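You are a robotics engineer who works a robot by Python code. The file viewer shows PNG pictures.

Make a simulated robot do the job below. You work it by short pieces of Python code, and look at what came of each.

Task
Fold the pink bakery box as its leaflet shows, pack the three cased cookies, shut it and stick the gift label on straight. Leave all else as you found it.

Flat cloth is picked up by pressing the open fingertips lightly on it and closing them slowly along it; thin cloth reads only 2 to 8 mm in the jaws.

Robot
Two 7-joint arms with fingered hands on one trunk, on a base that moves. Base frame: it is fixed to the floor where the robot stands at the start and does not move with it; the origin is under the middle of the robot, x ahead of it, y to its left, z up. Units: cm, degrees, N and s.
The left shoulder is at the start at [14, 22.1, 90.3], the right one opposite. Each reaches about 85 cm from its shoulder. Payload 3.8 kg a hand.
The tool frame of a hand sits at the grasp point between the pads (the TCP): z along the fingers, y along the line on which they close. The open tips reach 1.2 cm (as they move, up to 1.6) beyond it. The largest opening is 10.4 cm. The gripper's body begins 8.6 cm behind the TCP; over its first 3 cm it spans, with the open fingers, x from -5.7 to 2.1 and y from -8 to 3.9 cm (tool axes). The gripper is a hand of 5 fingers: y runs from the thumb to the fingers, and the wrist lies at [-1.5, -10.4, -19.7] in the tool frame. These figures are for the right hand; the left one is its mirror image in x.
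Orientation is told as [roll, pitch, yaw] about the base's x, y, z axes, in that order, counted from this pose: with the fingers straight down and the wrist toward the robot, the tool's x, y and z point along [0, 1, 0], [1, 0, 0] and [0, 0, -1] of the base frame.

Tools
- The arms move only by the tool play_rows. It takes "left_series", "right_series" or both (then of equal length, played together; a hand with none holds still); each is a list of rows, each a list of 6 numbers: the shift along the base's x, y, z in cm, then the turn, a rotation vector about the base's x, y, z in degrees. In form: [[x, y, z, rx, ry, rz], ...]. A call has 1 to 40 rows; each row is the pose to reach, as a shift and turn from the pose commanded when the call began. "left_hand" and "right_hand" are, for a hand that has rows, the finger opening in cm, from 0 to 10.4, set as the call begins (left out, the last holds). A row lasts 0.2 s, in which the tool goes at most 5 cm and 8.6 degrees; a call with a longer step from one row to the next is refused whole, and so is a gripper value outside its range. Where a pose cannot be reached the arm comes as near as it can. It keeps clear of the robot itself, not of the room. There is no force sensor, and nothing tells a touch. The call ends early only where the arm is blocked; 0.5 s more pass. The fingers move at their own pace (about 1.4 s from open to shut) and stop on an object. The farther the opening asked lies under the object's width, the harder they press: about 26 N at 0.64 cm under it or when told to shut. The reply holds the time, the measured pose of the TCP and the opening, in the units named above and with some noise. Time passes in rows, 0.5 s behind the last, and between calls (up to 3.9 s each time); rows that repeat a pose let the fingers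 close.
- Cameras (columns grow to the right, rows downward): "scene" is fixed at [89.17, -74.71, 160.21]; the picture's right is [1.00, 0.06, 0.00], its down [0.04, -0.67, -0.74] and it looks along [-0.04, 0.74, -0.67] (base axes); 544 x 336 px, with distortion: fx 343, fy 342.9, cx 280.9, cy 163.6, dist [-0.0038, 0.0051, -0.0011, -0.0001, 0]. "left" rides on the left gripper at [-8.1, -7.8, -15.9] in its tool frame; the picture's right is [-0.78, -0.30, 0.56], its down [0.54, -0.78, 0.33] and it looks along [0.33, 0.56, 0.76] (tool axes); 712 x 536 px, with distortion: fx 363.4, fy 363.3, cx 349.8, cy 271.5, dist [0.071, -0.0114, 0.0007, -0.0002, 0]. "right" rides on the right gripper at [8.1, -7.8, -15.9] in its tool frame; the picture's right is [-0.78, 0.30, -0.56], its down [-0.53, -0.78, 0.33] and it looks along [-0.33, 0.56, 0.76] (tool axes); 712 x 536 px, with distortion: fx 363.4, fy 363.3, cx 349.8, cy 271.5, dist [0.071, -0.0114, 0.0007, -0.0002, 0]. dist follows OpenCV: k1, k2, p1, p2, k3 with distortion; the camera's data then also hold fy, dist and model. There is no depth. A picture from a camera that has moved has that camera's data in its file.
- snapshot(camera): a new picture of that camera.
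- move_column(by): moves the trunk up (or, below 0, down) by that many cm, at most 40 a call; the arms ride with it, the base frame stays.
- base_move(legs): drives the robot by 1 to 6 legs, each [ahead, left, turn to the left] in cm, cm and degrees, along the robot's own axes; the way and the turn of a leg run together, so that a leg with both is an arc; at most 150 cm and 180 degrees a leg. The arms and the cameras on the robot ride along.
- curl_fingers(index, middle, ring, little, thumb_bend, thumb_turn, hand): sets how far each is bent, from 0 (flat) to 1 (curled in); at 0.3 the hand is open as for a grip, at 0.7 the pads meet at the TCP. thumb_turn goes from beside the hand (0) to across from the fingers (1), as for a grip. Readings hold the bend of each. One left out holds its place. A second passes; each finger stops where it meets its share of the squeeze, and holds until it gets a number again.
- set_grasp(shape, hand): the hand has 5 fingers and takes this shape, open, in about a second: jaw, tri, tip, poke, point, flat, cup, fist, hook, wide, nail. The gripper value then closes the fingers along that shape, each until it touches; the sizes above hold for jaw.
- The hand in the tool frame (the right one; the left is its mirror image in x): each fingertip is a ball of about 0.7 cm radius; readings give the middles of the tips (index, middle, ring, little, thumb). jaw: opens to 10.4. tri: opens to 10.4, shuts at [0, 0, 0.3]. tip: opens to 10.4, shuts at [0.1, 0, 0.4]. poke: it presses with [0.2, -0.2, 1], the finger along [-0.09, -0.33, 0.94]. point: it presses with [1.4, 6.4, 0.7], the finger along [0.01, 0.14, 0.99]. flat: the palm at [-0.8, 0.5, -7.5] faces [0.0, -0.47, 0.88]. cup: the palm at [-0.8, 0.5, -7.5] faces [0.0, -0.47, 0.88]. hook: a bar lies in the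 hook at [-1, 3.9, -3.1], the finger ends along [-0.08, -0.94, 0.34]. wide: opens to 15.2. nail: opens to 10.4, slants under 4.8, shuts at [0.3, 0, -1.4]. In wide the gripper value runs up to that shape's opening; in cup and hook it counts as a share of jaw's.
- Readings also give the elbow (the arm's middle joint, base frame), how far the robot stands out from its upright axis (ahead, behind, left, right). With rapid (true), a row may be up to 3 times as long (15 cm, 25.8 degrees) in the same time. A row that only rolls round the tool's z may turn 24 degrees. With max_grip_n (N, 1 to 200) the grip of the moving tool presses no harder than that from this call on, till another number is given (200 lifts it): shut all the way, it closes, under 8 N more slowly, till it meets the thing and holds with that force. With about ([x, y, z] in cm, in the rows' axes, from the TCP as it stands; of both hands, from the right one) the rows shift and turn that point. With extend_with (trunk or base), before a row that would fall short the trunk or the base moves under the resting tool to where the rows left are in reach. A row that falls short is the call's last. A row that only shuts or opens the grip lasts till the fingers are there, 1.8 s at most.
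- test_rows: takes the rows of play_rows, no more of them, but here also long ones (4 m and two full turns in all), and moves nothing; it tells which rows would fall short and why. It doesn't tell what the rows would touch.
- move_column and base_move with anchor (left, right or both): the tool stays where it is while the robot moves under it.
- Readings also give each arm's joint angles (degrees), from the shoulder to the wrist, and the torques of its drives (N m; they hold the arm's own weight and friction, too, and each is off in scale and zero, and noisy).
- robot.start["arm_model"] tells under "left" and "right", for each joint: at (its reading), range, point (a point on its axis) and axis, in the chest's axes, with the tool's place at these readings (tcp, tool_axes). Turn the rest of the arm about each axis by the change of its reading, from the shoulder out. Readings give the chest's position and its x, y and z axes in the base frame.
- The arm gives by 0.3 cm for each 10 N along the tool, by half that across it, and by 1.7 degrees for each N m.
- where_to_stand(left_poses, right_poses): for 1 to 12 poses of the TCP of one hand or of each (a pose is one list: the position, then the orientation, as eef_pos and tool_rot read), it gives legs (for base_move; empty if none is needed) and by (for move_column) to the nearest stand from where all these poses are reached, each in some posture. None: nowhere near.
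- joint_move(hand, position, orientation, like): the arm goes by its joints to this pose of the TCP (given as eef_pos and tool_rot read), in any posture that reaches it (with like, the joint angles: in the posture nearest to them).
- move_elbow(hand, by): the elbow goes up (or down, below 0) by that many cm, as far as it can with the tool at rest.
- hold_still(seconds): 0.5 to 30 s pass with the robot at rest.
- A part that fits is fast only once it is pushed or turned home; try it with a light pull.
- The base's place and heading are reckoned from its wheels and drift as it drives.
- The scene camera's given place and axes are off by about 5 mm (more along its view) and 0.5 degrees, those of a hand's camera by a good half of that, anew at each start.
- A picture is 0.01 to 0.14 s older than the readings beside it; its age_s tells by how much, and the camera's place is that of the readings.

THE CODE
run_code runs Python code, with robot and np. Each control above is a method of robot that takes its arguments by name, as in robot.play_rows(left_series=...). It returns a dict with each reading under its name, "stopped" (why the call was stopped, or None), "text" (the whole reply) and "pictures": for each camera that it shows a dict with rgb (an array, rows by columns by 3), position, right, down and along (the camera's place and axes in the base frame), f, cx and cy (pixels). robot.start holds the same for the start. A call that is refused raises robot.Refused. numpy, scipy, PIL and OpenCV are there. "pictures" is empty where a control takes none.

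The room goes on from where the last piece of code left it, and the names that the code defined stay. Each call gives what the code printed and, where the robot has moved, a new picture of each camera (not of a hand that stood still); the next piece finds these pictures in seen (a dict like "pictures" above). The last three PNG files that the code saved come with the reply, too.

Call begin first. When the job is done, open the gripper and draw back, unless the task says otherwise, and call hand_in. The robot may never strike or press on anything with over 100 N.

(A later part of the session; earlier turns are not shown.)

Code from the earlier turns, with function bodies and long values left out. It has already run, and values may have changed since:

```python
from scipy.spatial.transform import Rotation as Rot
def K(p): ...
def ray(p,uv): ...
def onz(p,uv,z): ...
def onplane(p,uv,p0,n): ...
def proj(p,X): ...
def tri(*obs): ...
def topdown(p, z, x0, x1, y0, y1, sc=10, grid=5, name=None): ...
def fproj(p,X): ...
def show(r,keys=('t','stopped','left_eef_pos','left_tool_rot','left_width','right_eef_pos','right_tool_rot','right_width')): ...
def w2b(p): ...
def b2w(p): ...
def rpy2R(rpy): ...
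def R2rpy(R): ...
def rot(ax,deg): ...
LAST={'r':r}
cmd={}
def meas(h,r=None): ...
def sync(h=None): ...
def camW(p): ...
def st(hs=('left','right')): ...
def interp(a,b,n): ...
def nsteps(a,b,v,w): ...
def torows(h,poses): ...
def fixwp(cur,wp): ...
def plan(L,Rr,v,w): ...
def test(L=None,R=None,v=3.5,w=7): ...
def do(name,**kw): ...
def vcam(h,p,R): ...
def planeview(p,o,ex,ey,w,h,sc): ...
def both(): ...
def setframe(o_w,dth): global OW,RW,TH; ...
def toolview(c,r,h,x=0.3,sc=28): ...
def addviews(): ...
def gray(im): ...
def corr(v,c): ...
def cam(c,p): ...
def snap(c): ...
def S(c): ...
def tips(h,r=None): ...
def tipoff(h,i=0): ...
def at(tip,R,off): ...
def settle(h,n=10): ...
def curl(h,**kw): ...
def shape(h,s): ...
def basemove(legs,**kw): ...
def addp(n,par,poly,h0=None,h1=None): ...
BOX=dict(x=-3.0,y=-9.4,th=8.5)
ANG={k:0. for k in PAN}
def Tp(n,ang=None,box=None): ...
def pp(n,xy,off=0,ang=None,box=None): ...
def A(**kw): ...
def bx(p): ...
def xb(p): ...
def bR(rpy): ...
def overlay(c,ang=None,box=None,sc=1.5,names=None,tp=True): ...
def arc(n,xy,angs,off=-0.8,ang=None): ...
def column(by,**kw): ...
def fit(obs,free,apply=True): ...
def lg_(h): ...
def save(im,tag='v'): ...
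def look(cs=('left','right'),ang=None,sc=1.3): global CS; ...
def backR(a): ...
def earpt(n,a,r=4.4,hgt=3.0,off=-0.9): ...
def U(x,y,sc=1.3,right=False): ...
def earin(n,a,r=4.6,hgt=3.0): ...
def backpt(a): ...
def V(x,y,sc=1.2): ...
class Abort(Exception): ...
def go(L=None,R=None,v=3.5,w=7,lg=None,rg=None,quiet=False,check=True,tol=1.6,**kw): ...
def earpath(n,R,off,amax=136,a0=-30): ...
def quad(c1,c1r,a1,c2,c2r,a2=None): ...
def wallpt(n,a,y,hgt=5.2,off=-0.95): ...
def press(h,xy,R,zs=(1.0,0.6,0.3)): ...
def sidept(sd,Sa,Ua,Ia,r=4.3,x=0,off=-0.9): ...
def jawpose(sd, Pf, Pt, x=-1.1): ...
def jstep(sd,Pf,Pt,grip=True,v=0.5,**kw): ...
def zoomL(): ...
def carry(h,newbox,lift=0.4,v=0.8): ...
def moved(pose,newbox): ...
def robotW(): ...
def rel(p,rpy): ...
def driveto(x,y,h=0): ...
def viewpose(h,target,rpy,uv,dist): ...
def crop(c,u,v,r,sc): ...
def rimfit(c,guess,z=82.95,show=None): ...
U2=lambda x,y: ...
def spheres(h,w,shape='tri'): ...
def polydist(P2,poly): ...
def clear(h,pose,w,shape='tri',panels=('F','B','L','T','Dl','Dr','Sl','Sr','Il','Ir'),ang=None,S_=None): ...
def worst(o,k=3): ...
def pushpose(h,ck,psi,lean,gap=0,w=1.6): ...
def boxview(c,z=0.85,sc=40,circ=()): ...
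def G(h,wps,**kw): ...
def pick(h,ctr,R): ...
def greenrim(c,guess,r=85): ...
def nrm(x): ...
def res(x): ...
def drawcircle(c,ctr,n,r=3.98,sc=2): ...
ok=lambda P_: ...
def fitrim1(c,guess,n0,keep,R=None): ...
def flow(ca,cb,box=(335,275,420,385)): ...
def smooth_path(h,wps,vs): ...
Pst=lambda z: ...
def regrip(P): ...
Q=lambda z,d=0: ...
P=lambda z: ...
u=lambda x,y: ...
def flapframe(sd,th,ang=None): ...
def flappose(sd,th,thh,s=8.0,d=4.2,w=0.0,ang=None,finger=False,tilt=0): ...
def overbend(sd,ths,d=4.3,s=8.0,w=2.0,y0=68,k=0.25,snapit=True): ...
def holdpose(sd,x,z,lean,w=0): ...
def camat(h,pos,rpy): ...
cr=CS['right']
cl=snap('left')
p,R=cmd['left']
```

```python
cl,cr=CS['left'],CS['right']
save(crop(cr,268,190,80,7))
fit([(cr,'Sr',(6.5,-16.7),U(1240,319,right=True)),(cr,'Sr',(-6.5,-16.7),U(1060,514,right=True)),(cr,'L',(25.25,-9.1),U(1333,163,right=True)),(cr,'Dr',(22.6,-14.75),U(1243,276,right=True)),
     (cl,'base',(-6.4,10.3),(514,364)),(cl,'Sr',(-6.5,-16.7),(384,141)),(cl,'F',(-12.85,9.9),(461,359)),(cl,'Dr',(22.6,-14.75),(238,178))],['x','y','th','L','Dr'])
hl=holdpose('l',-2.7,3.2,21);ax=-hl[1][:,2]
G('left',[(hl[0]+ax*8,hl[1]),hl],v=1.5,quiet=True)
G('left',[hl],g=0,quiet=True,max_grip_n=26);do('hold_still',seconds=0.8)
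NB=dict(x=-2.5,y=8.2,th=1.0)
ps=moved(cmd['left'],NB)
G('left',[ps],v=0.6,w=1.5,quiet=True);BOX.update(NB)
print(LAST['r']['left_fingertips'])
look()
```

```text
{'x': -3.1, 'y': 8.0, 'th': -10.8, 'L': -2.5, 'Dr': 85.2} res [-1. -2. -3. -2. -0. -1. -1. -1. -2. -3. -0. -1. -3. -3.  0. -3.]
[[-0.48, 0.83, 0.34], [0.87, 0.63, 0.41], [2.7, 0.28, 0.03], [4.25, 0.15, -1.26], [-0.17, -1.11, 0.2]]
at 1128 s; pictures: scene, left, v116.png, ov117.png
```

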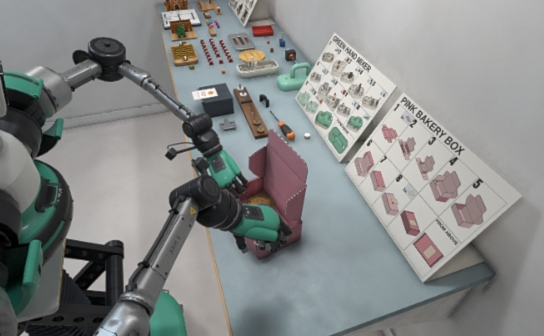

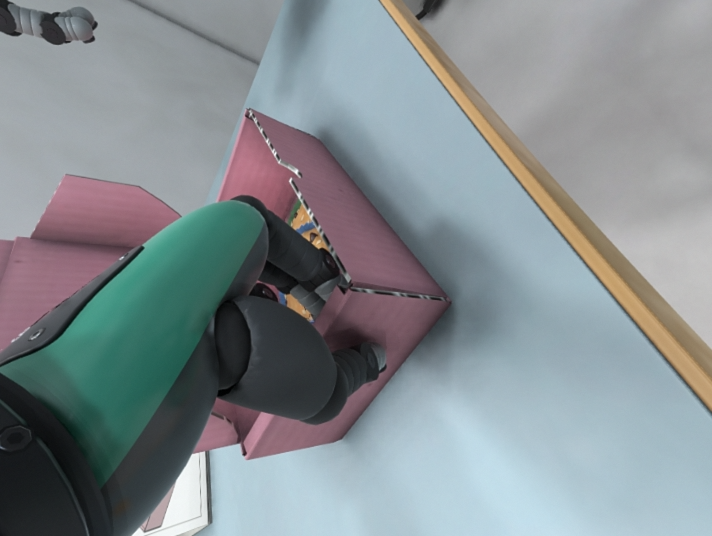

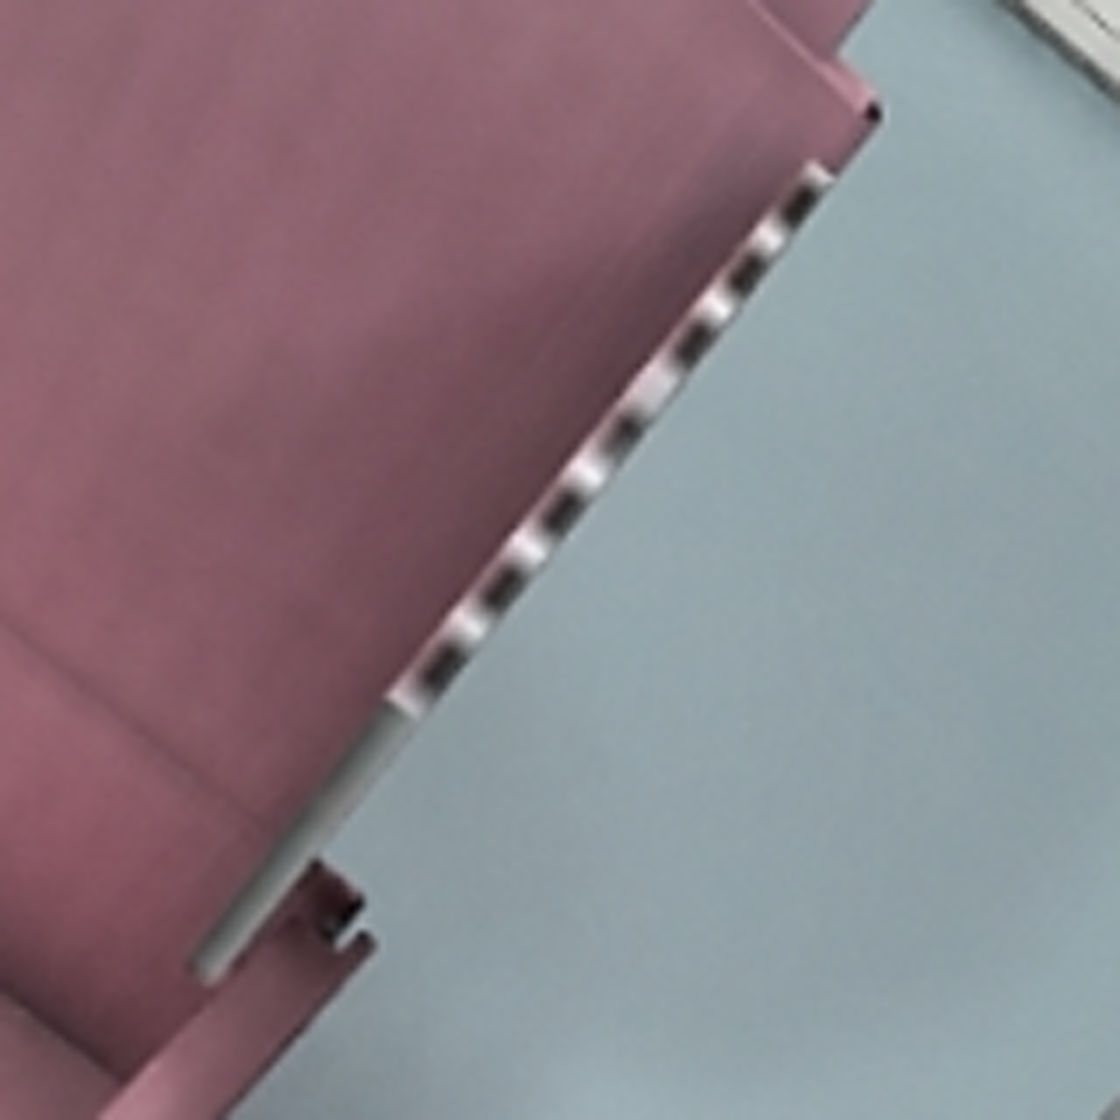

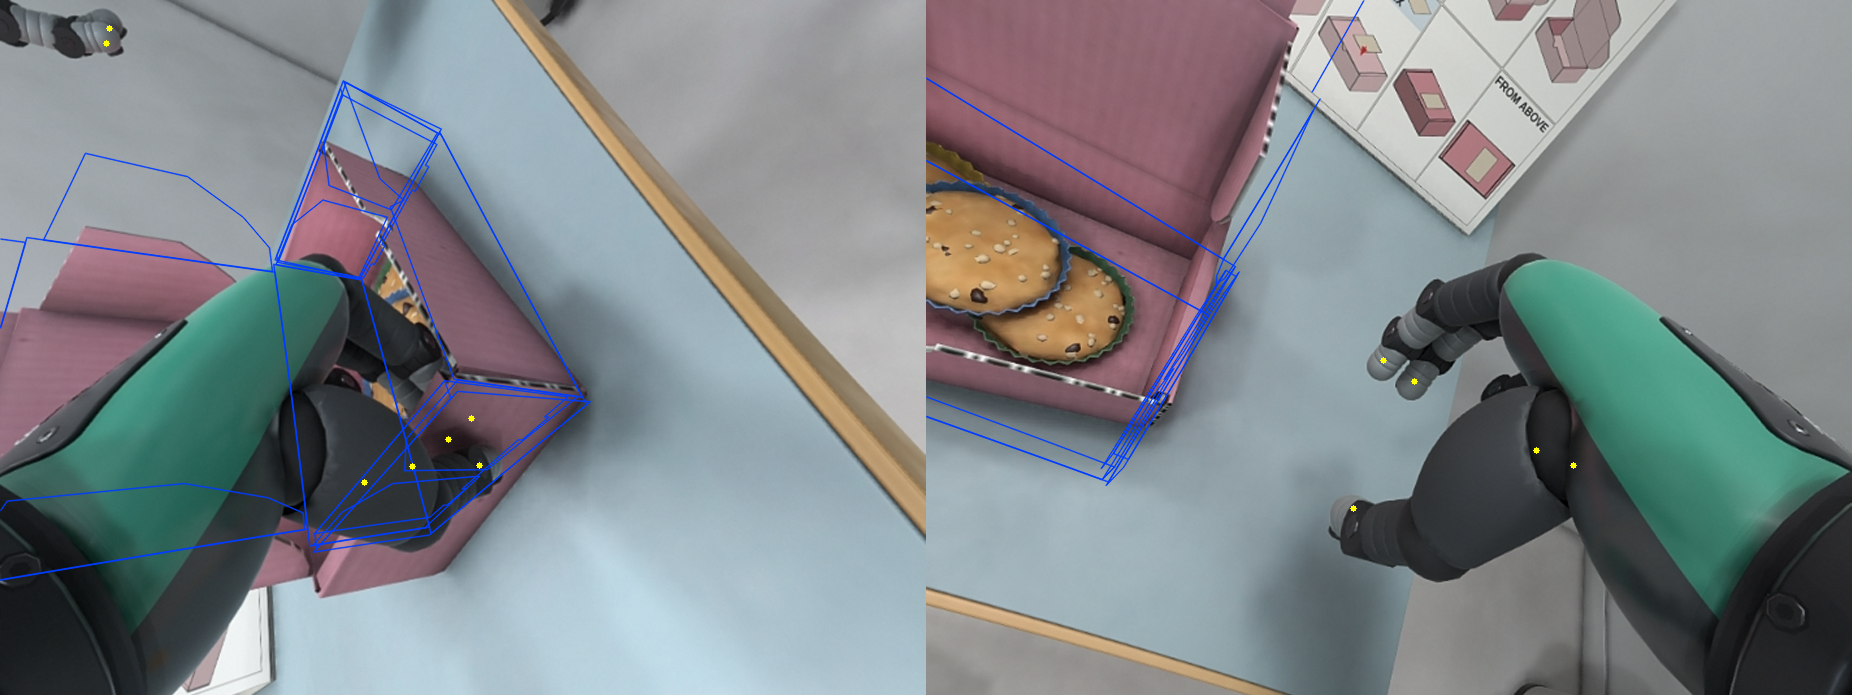

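```python
G('left',[cmd['left']],g=2.6,quiet=True);do('hold_still',seconds=0.7)
G('left',[cmd['left']],g=0.7,quiet=True);r=do('hold_still',seconds=1.0)
print(r['left_width'],r['left_fingertips'])
look()
```

```text
0.78 [[-0.57, 1.13, 0.42], [1.11, 0.86, 0.27], [2.61, 0.71, -0.01], [4.31, 0.78, -1.21], [-0.16, -0.92, 0.21]]
at 1133 s; pictures: scene, left, ov118.png
```

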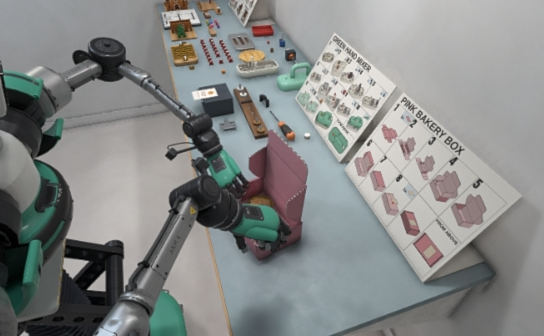

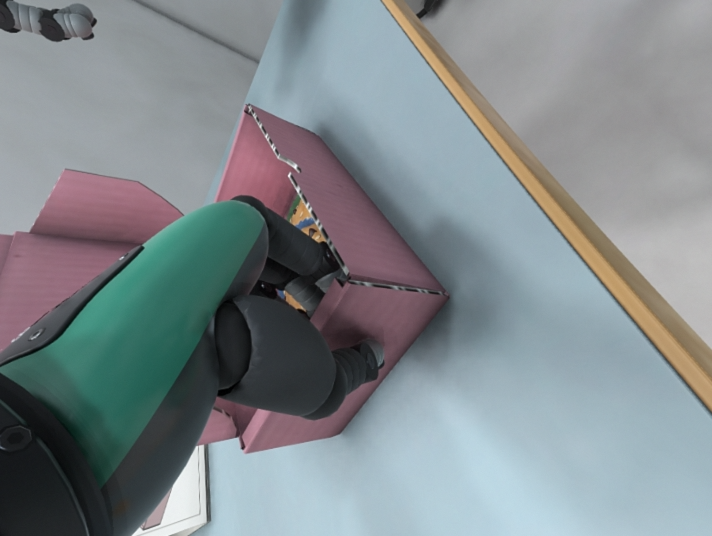

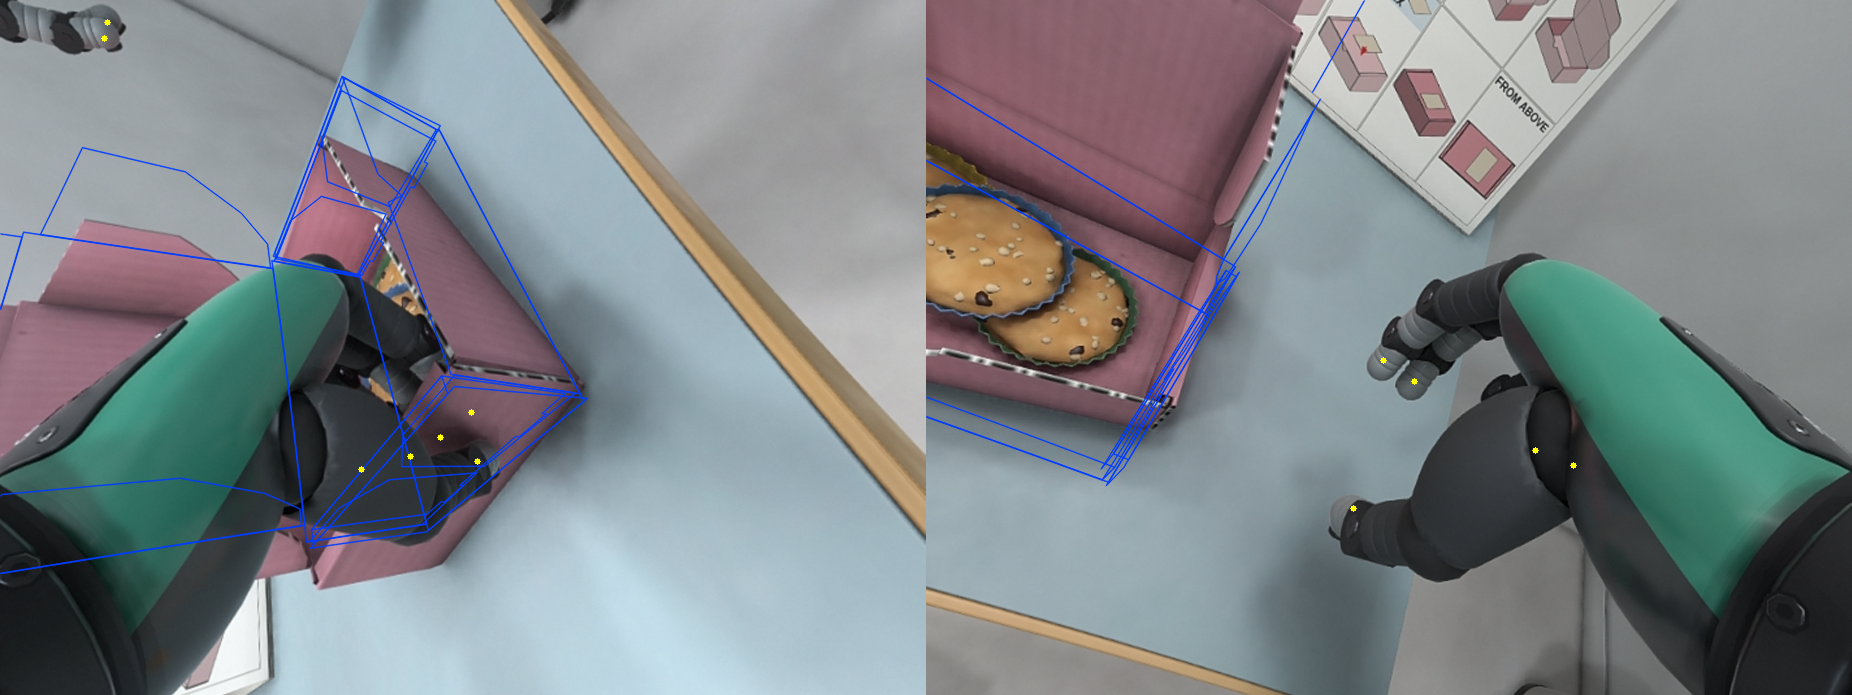

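```python
G('left',[cmd['left']],g=0.3,quiet=True);r=do('hold_still',seconds=0.8)
cl,cr=snap('left'),snap('right')
def refine(c,pts,win=4):
    return pts
fit([(cr,'Sr',(-6.5,-16.7),U(1177,407,right=True)),(cr,'L',(25.25,-9.1),U(1300,31,right=True)),(cr,'Dr',(22.6,-14.75),U(1269,160,right=True)),(cr,'base',(-6.4,-10.3),U(1157,430,right=True)),
     (cl,'base',(-6.4,10.3),(449,296)),(cl,'Sr',(-6.5,-16.7),(247,104)),(cl,'Sl',(6.5,16.7),(246,453)),(cl,'Dr',(22.6,-14.75),(65,170)),(cl,'L',(25.25,-9.1),(14,232))],['x','y','th','L','Dr'])
save(np.hstack([overlay(cl,None,sc=1.3),overlay(cr,None,sc=1.3)]))
for th,thh in ((86,86),(110,98),(131,106)):
    ps=flappose('r',th,thh,d=4.0);print(th,worst(clear('right',ps,0.2,ang=A(Dr=th)),4))
p0=flappose('r',86,86,d=4.0)
test(R=[(p0[0]+[-6,-3,8],bR([0,0,-45])),(p0[0]+[0,0,6],p0[1]),p0,flappose('r',110,98,d=4.0),flappose('r',131,106,d=4.0)]);
```

```text
{'x': -0.8, 'y': 8.8, 'th': 12.1, 'L': -1.2, 'Dr': 83.4} res [-4. -4. -1. -4. -1. -0. -5. -2. -5. -3. -4.  1. -3. -5. -5. -6. -4. -2.]
86 [('Dr', (-0.1, 48)), ('L', (2.4, 0)), ('T', (2.6, 59)), ('Sr', (7.5, 12))]
110 [('Dr', (-0.2, 0)), ('T', (1.8, 59)), ('L', (2.2, 0)), ('Ir', (7.6, 0))]
131 [('Dr', (-0.5, 0)), ('T', (0.6, 59)), ('L', (1.2, 54)), ('B', (7.6, 0))]
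every row is in reach
right fingertips at the last pose, as now bent (base frame): [[89.9, -22.7, 97.0], [88.2, -23.2, 97.0], [85.5, -20.1, 103.0], [84.4, -20.3, 103.6], [87.1, -16.9, 97.1]]
at 1135 s; pictures: scene, v119.png
```

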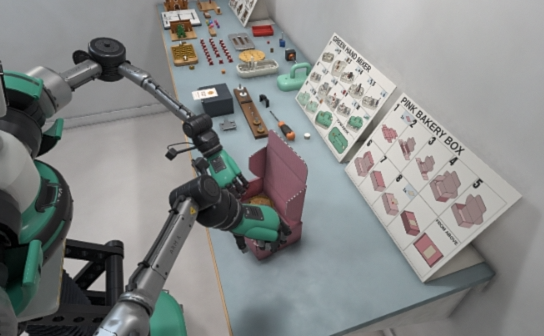

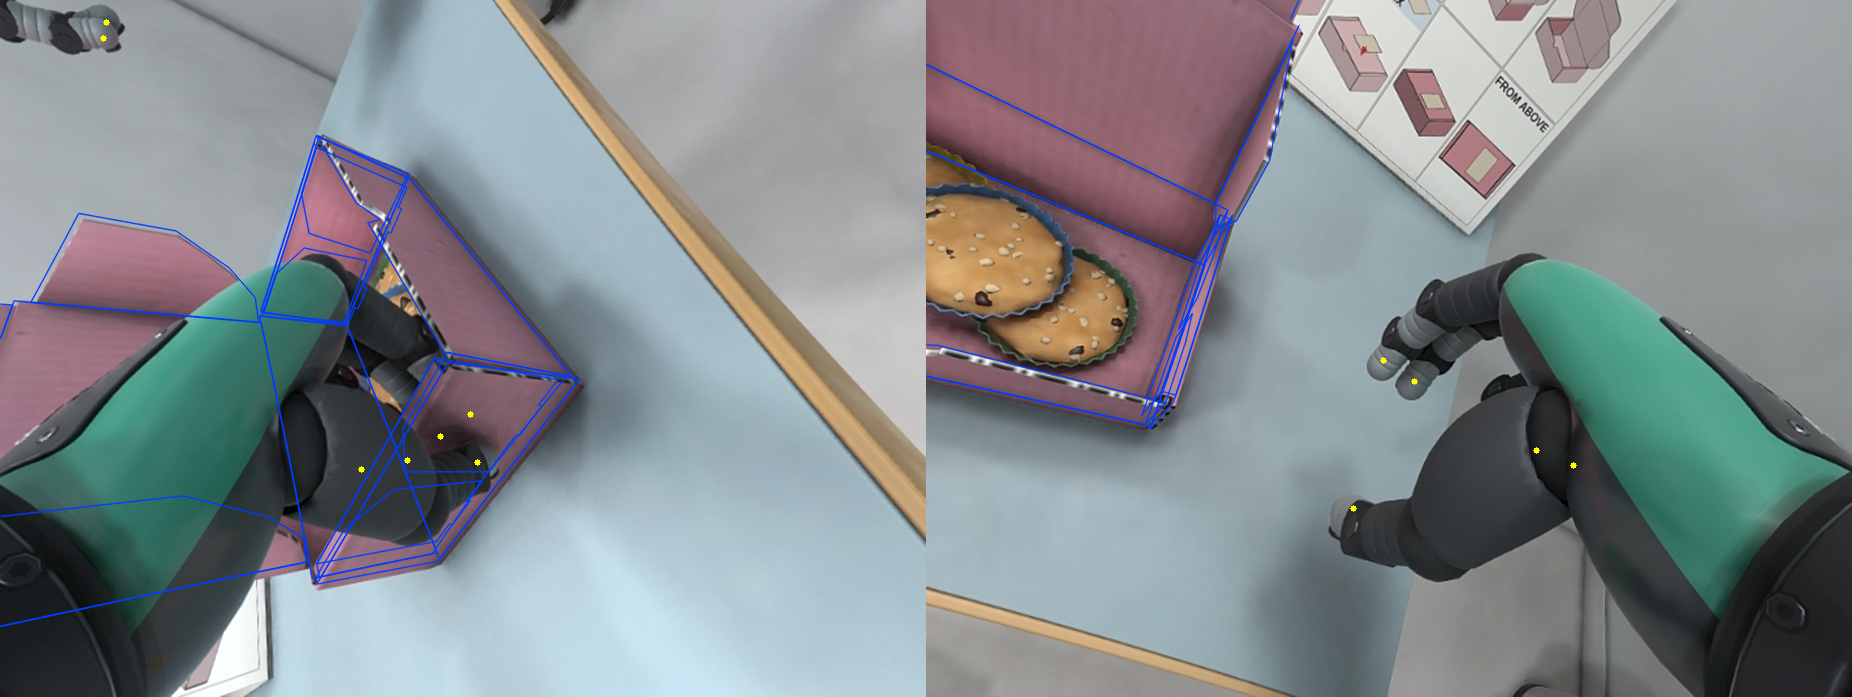

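```python
pa=flappose('r',76,70,d=4.3,w=2.6,finger=True)
G('right',[(pa[0]+[-7,-4,8],bR([0,0,-45])),(pa[0]+[0,0,6.5],pa[1])],g=2.6,quiet=True)
G('right',[pa],v=1.2,quiet=True)
overbend('r',[90,105,120,132,142],k=0.25,d=4.3)
c1,c1r=snap('left'),snap('right')
save(np.hstack([overlay(c1,A(Dr=130),sc=1.3),overlay(c1r,A(Dr=130),sc=1.3)]))
```

```text
at 1142 s; pictures: scene, right, v120.png
```

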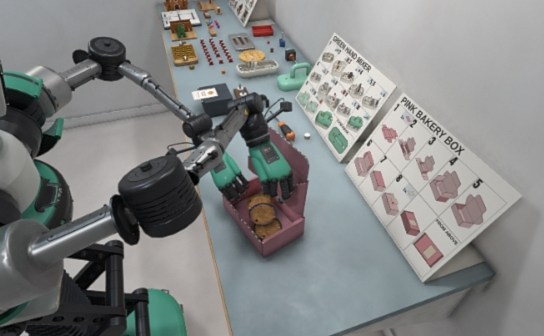

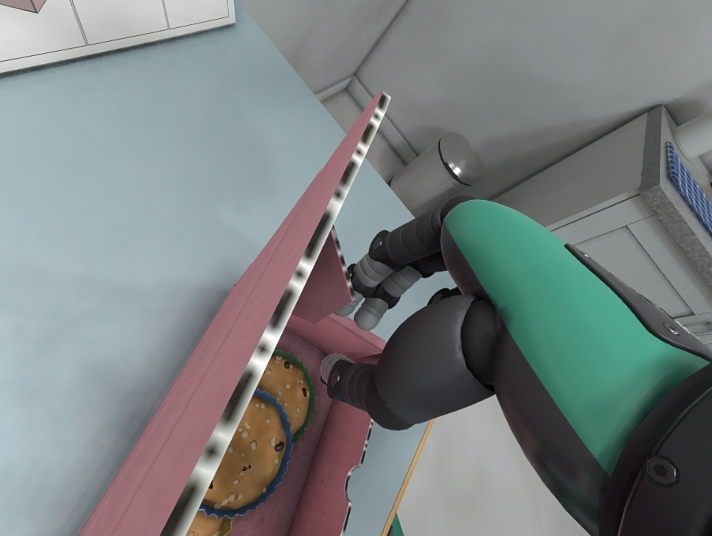

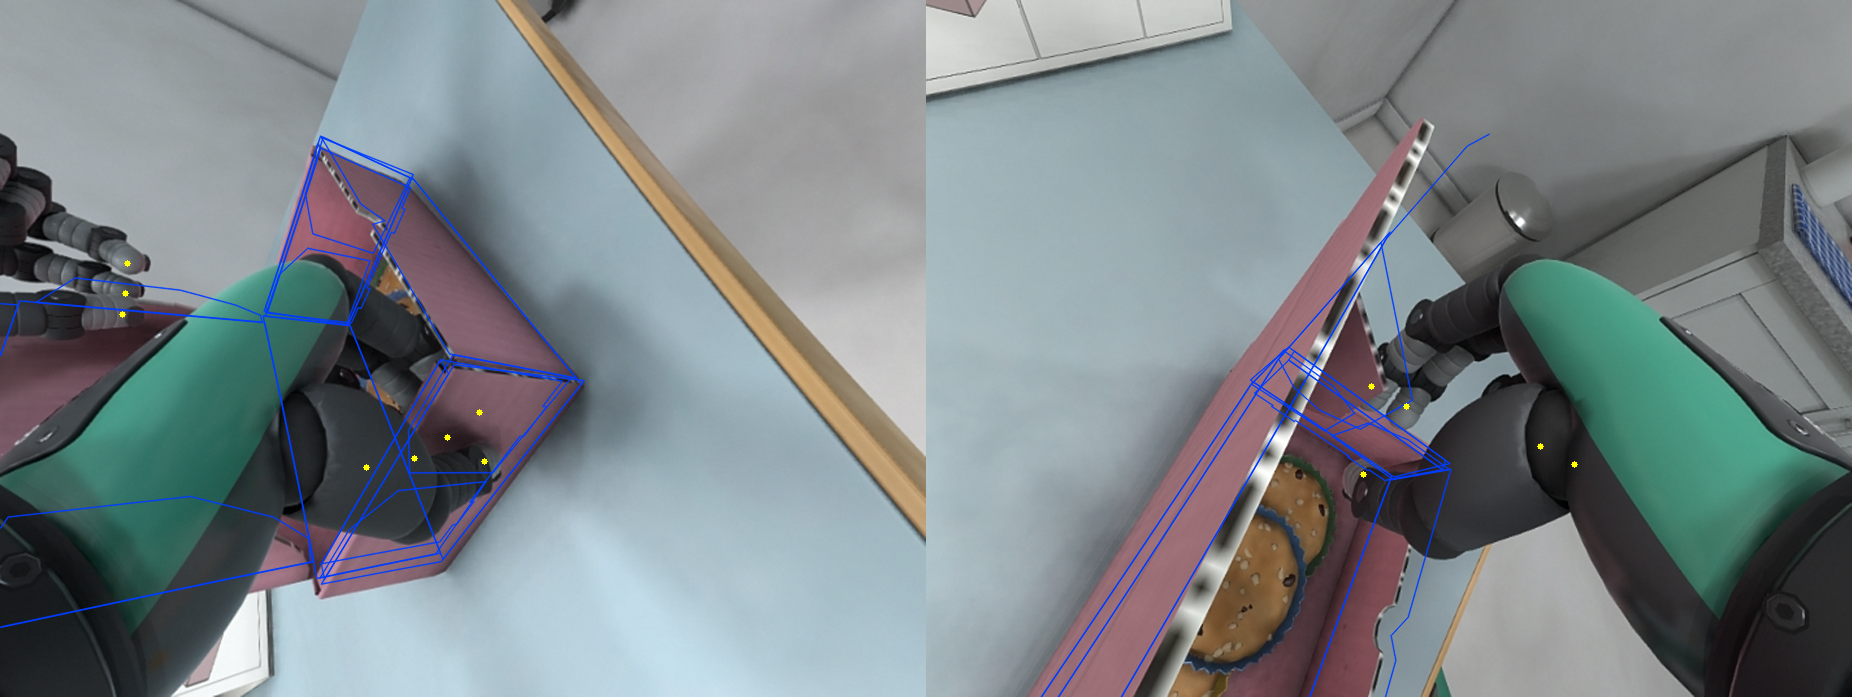

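```python
overbend('r',[148,153],k=0.22,d=4.1)
c1,c1r=snap('left'),snap('right')
overbend('r',[135,115,95],k=0.22,d=4.2)
pb=flappose('r',76,62,d=4.6,w=4.0,finger=True)
G('right',[pb],g=4.0,v=0.8,w=4,quiet=True);do('hold_still',seconds=0.6)
pv=camat('right',bx([-13,-9.1,33]),[0,0,-5])
G('right',[(pb[0]+[0,-0.5,6],pb[1]),(pb[0]+[-6,-4,8],bR([0,0,-35])),pv],v=2,quiet=True)
cl,cr=snap('left'),snap('right')
quad(c1,c1r,A(Dr=132),cl,cr,A(Dr=90))
save(crop(cr,255,165,90,6))
```

```text
at 1150 s; pictures: scene, right, v121.png, v122.png
```

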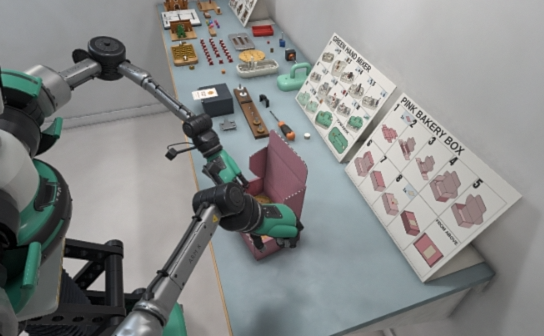

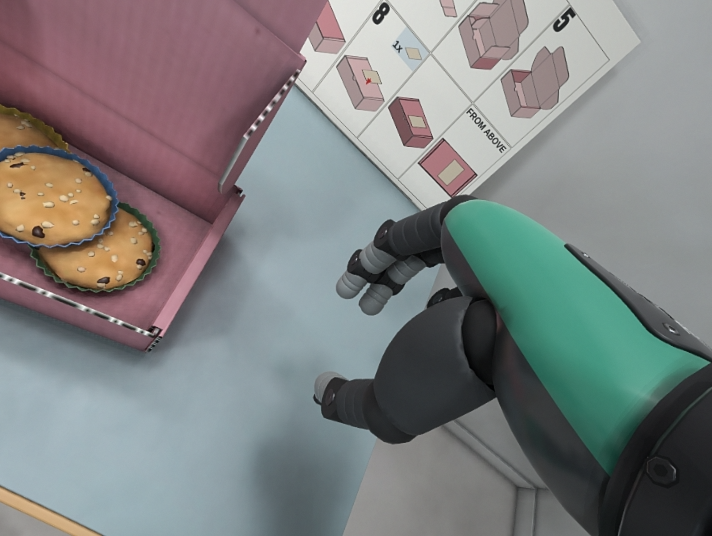

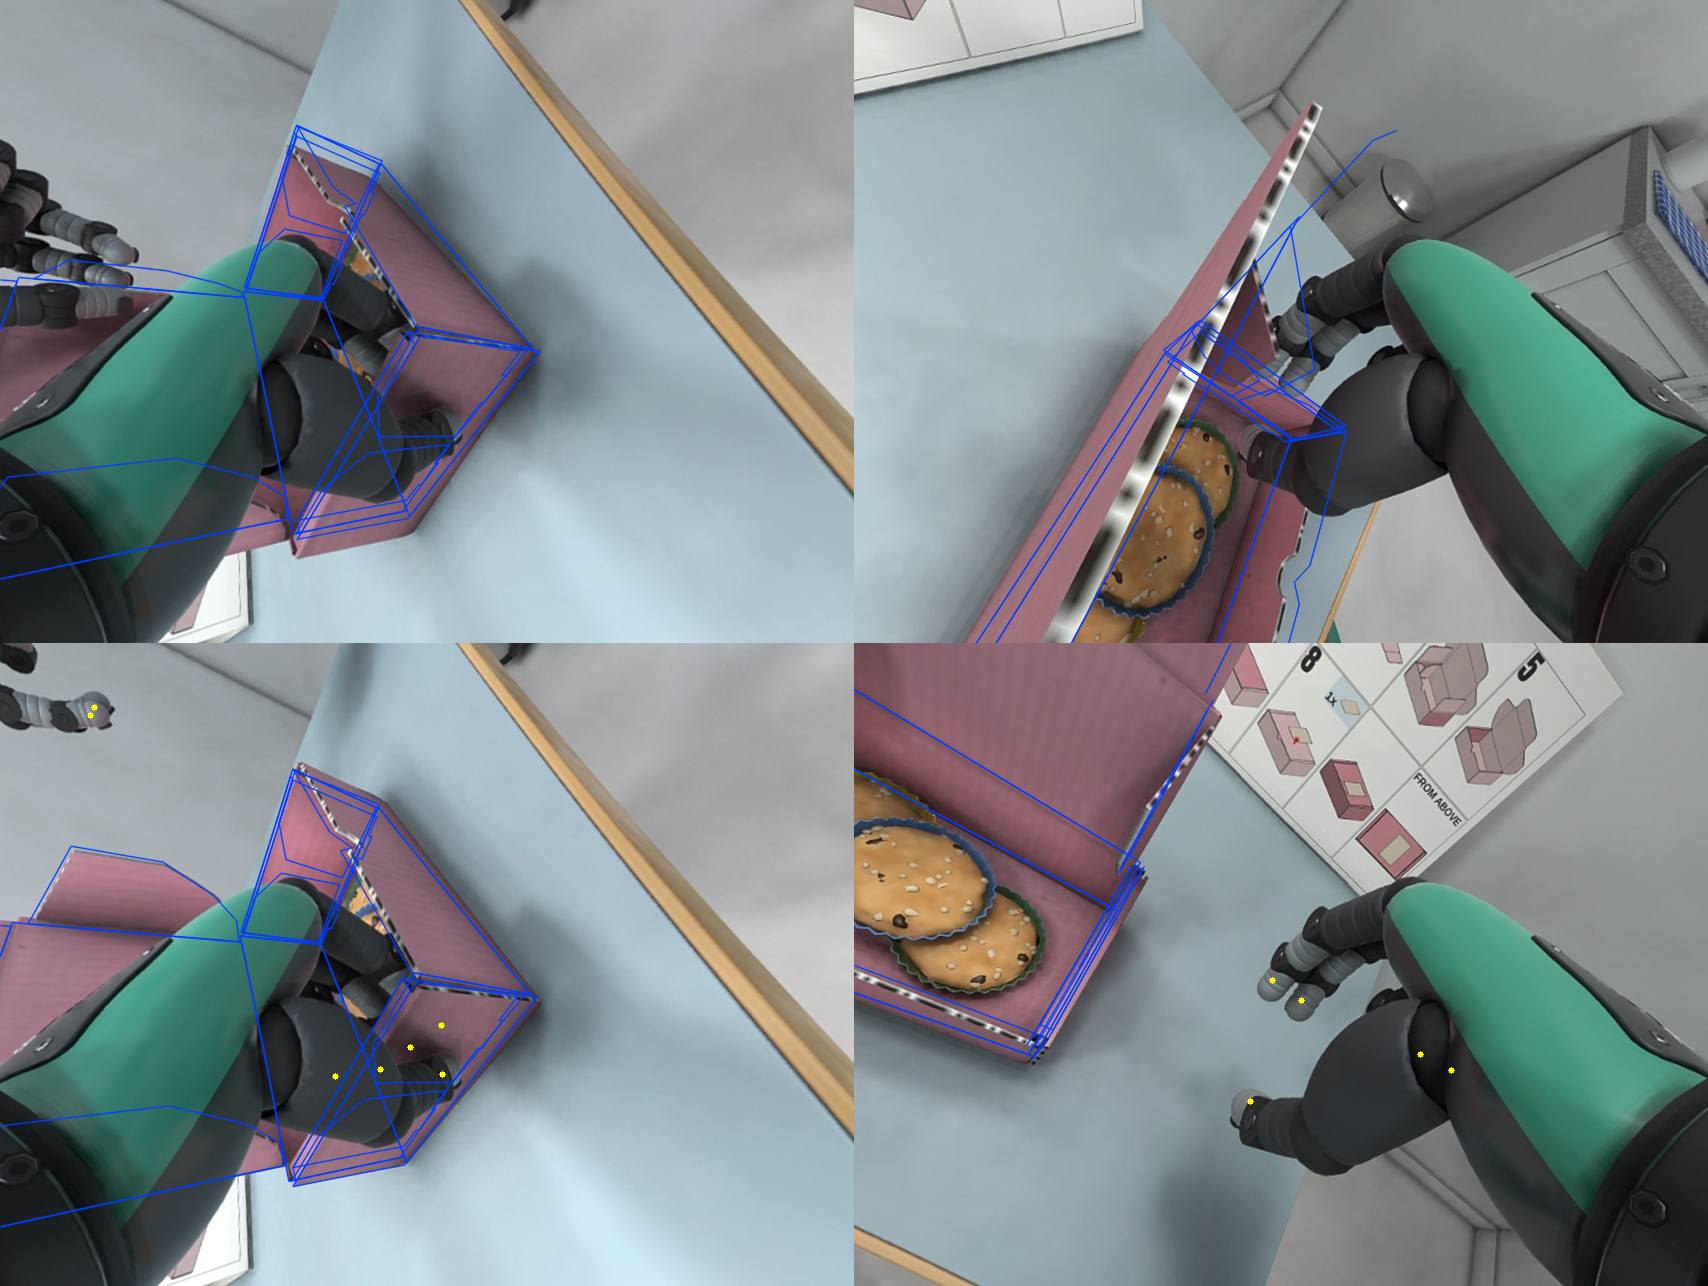

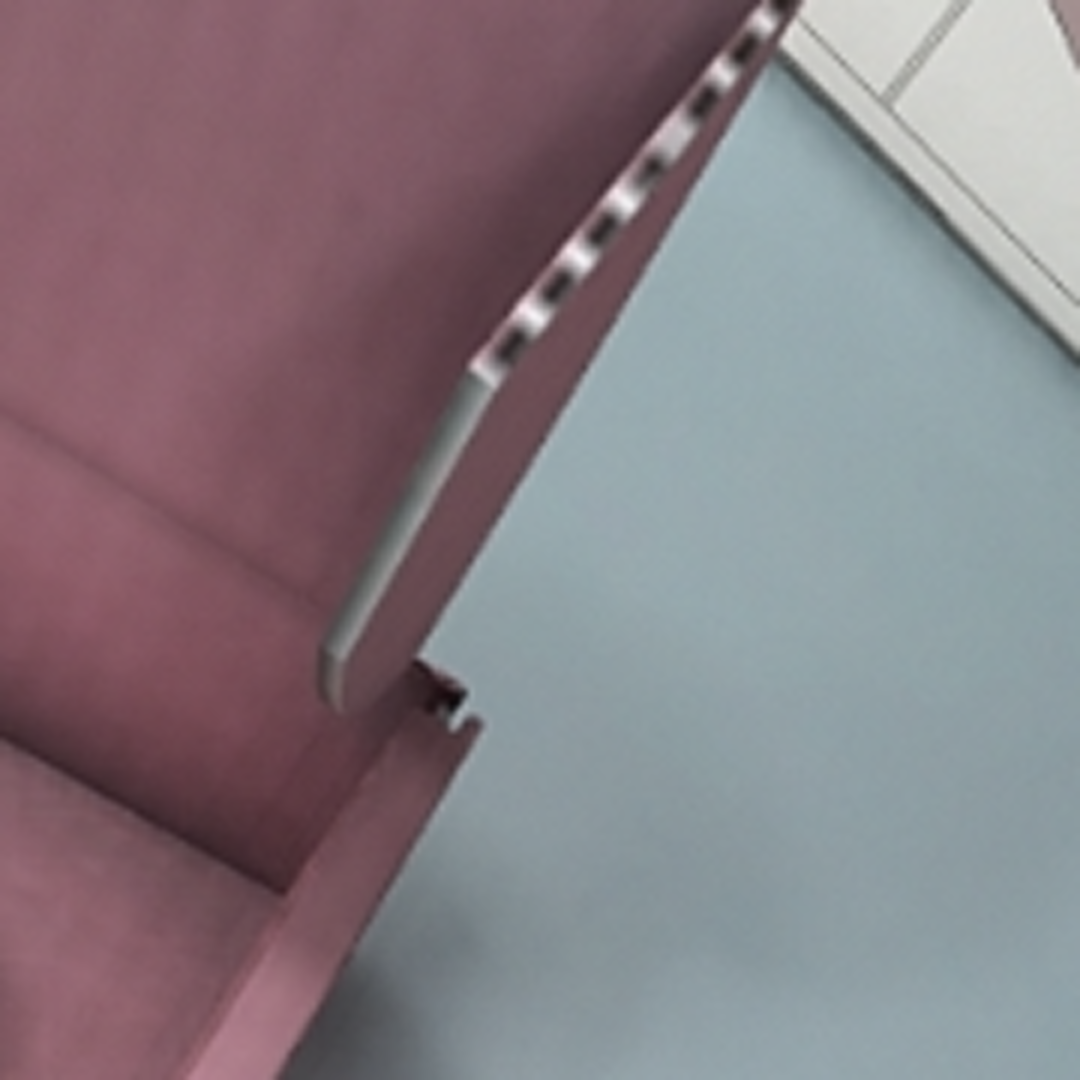

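```python
fit([(cr,'Sr',(-6.5,-16.7),(163,334)),(cr,'L',(25.25,-9.1),(305,59)),(cr,'Dr',(22.6,-14.75),(245,137)),(cr,'Sr',(6.5,-16.7),(245,195)),(cr,'base',(-6.4,-10.3),(147,352)),
     (cl,'base',(-6.4,10.3),V(541,1000)),(cl,'Sr',(-6.5,-16.7),V(300,762)),(cl,'Sl',(6.5,16.7),V(294,1186)),(cl,'L',(25.25,-9.1),V(12,920))],['x','y','th','L','Dr'])
NB=dict(x=-2.0,y=8.2,th=1.0)
ps=moved(cmd['left'],NB)
G('right',[(cmd['right'][0]+[-3,-3,3],cmd['right'][1])],quiet=True)
G('left',[ps],v=0.6,w=1.5,quiet=True);BOX.update(NB)
def ry(a): # about the box's y axis; positive tips the fingers toward the robot
    return Rot.from_rotvec(np.radians(a)*(bx([0,1,0])-bx([0,0,0]))).as_matrix()
def tuckpose(T,pitch,d=4.4,y=1.0,w=0,finger=False,ang=None):
    a=A(T=T);a.update(ang or {});R=bR([0,pitch,0])
    if not finger: return (pp('T',(25.25+d,y),0,a)-R@np.array([0,0,0.36]),R)
    return (pp('T',(25.25+d,y),-0.8,a)-R@np.array([0,w/2+0.7,0.4]),R)
lam=ANG['B']+ANG['L']-90;print('lam',lam)
seq=[(0,-(lam+5)),(15,-(lam+28)),(30,-35),(45,-38),(58,-38)]
for T,pt in seq: print(T,pt,xb(tuckpose(T,pt)[0]),worst(clear('right',tuckpose(T,pt),0.2,ang=A(T=T)),3))
for T in (62,85,105): ps=tuckpose(T,-30,w=2.5,finger=True);print(T,xb(ps[0]),worst(clear('right',ps,2.5,ang=A(T=T)),3))
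p0=tuckpose(*seq[0])
test(R=[(p0[0]+[-6,-8,5],p0[1]),(p0[0]+[0,0,4.5],p0[1])]+[tuckpose(*s) for s in seq]+[tuckpose(T,-30,w=2.5,finger=True) for T in (62,85,105)]);
```

```text
{'x': -1.0, 'y': 8.6, 'th': 10.8, 'L': -2.5, 'Dr': 93.0} res [-5. -0. -2. -5.  0. -0. -3. -3. -0. -1. -5. -1. -5.  0. -3. -7.  2. -4.]
lam -5.532220349403161
0 0.5322203494031612 [ 8.27  1.   23.62] [('T', (-0.1, 48)), ('L', (3.5, 48)), ('Dl', (8.0, 0))]
15 -22.46777965059684 [ 6.98  1.   23.56] [('T', (-0.2, 48)), ('L', (3.4, 48)), ('Dl', (8.1, 0))]
30 -35 [ 5.81  1.   23.18] [('T', (-0.2, 48)), ('L', (3.4, 48)), ('Dl', (8.1, 0))]
45 -38 [ 4.82  1.   22.56] [('T', (-0.2, 48)), ('L', (3.6, 48)), ('Dl', (7.9, 0))]
58 -38 [ 4.13  1.   21.85] [('T', (-0.2, 48)), ('L', (3.4, 0)), ('Dl', (7.6, 0))]
62 [ 2.72  1.   21.35] [('T', (-0.0, 12)), ('L', (3.7, 0)), ('Dl', (7.6, 0))]
85 [ 1.77  1.   19.85] [('T', (-0.0, 12)), ('L', (3.7, 0)), ('Dl', (7.0, 0))]
105 [ 1.48  1.   18.32] [('T', (0.0, 0)), ('L', (3.6, 1)), ('Dl', (6.5, 0))]
every row is in reach
right fingertips at the last pose, as now bent (base frame): [[83.1, -14.7, 101.7], [83.8, -16.3, 101.7], [78.9, -20.1, 105.2], [79.0, -21.2, 105.6], [79.0, -17.3, 99.0]]
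at 1152 s; pictures: scene, right, left
```

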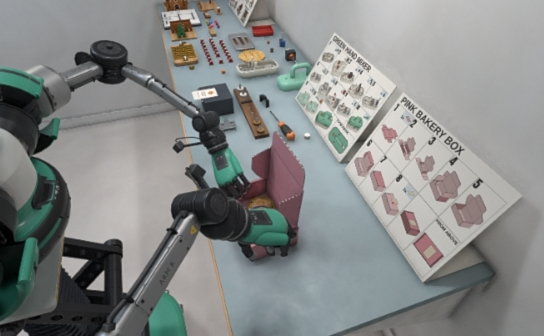

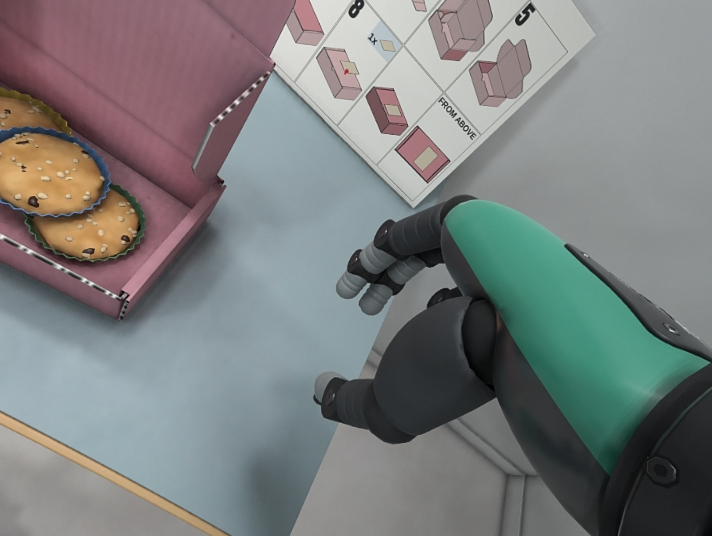

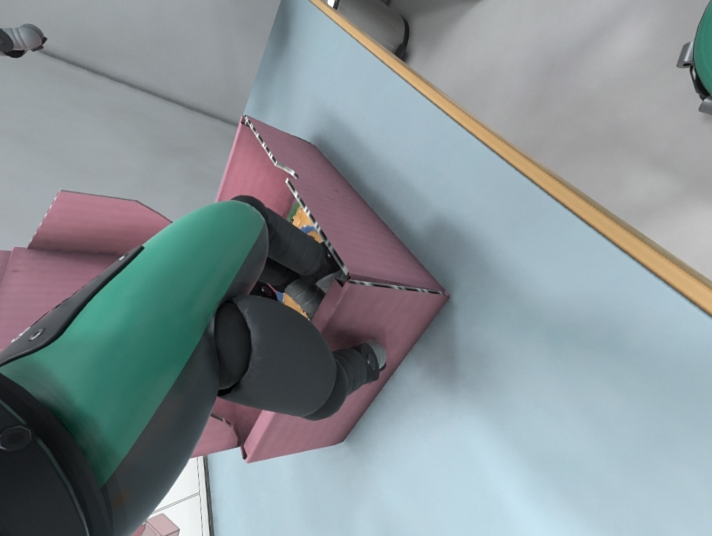

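```python
G('right',[(p0[0]+[-10,-14,5],p0[1]),(p0[0]+[0,0,4.5],p0[1])],g=5,quiet=True)
st()
look()
```

```text
left p [-4.87 18.22 85.84] rpy [ 21.1  -0.1 -98.4] w 0.66 | dev [-0.02  0.02 -0.03] [-0.1 -0.1  0.4] q [  92   52 -105  103  107  -35  -69]
right p [  6.21   9.31 110.44] rpy [-0.2  0.7  1.1] w 4.82 | dev [-0.04 -0.04 -0.01] [-0.2  0.2  0.1] q [ 121   16 -102   77   82  -72   62]
t 1154.7 stopped None
at 1155 s; pictures: scene, right, ov123.png
```

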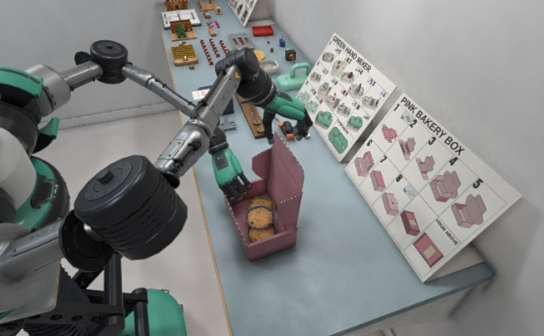

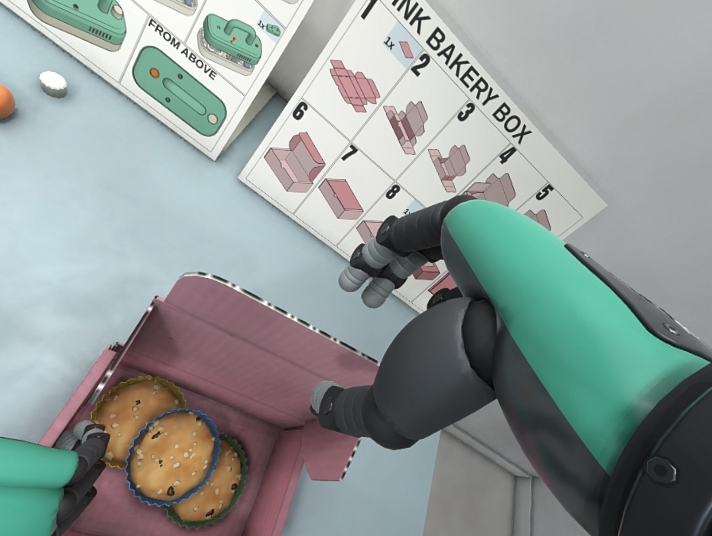

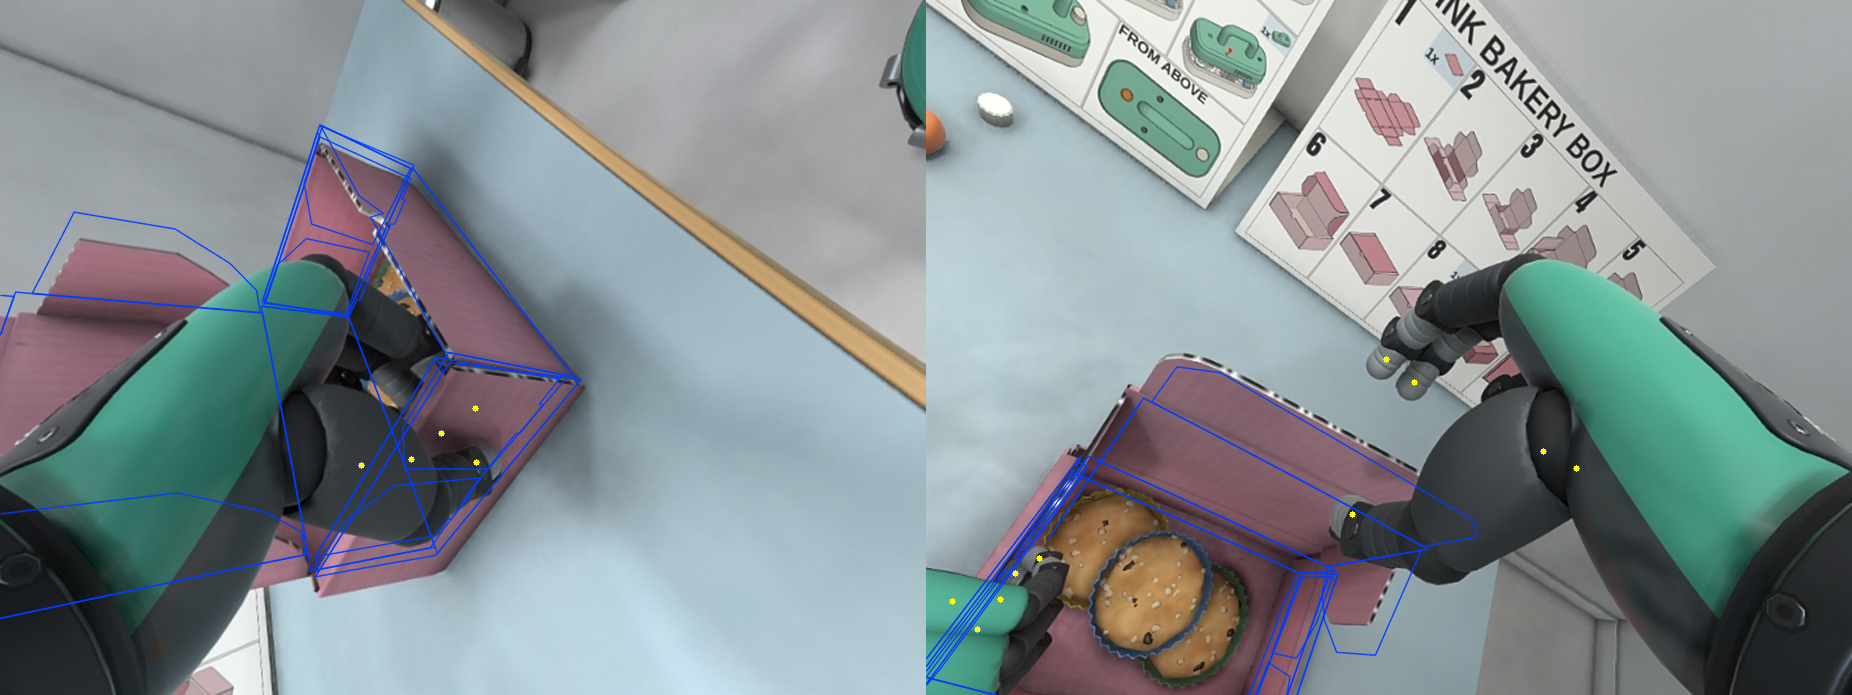

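```python
cl,cr=CS['left'],CS['right']
fit([(cr,'L',(25.25,9.1),(156,297)),(cr,'B',(12.85,9.9),(117,343)),(cr,'Dr',(22.6,-14.75),(344,480)),(cr,'Dr',(18.3,-14.75),(309,479)),(cr,'T',(31.1,7.0),(200,274)),
     (cl,'base',(-6.4,10.3),(450,297)),(cl,'Sr',(-6.5,-16.7),U(321,143)),(cl,'Sl',(6.5,16.7),U(322,597)),(cl,'L',(25.25,-9.1),U(18,313))],['x','y','th','L','Dr','T'])
T0=ANG['T'];lam=ANG['B']+ANG['L']-90
seq=[(T0,-(lam+T0+5)),(15,-(lam+28)),(30,-35),(45,-38),(58,-38)]
p0=tuckpose(*seq[0])
G('right',[(p0[0]+[0,0,3.5],p0[1]),p0],v=1.2,quiet=True)
G('right',[p0],g=0,quiet=True,max_grip_n=18);r=do('hold_still',seconds=0.8);print(r['right_width'],r['right_fingertips'])
c1,c1r=snap('left'),snap('right')
G('right',[tuckpose(*s) for s in seq[1:]],v=0.5,w=3.5)
cl,cr=snap('left'),snap('right')
quad(c1,c1r,A(),cl,cr,A(T=58))
```

```text
{'x': -1.5, 'y': 8.9, 'th': 3.7, 'L': -3.8, 'Dr': 94.2, 'T': 5.9} res [-4. -3. -6.  3. -4.  1.  2.  4. 10.  6. -0.  2. -4.  1. -2.  1. -5.  5.]
0.0 [[0.88, 0.24, 0.4], [-1.08, 0.15, 0.3], [-2.45, -0.49, -6.46], [-3.68, -0.55, -6.98], [0.01, -1.01, 0.18]]
right p [  2.76  10.25 105.28] rpy [  0.4 -38.8   3.5] w 0.06 | dev [-0.08  0.05  1.06] [ 0.4 -0.8  0. ] q [ 119   23 -117  114   22  -75  112]
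t 1163.1 stopped None
at 1163 s; pictures: scene, right, v124.png
```

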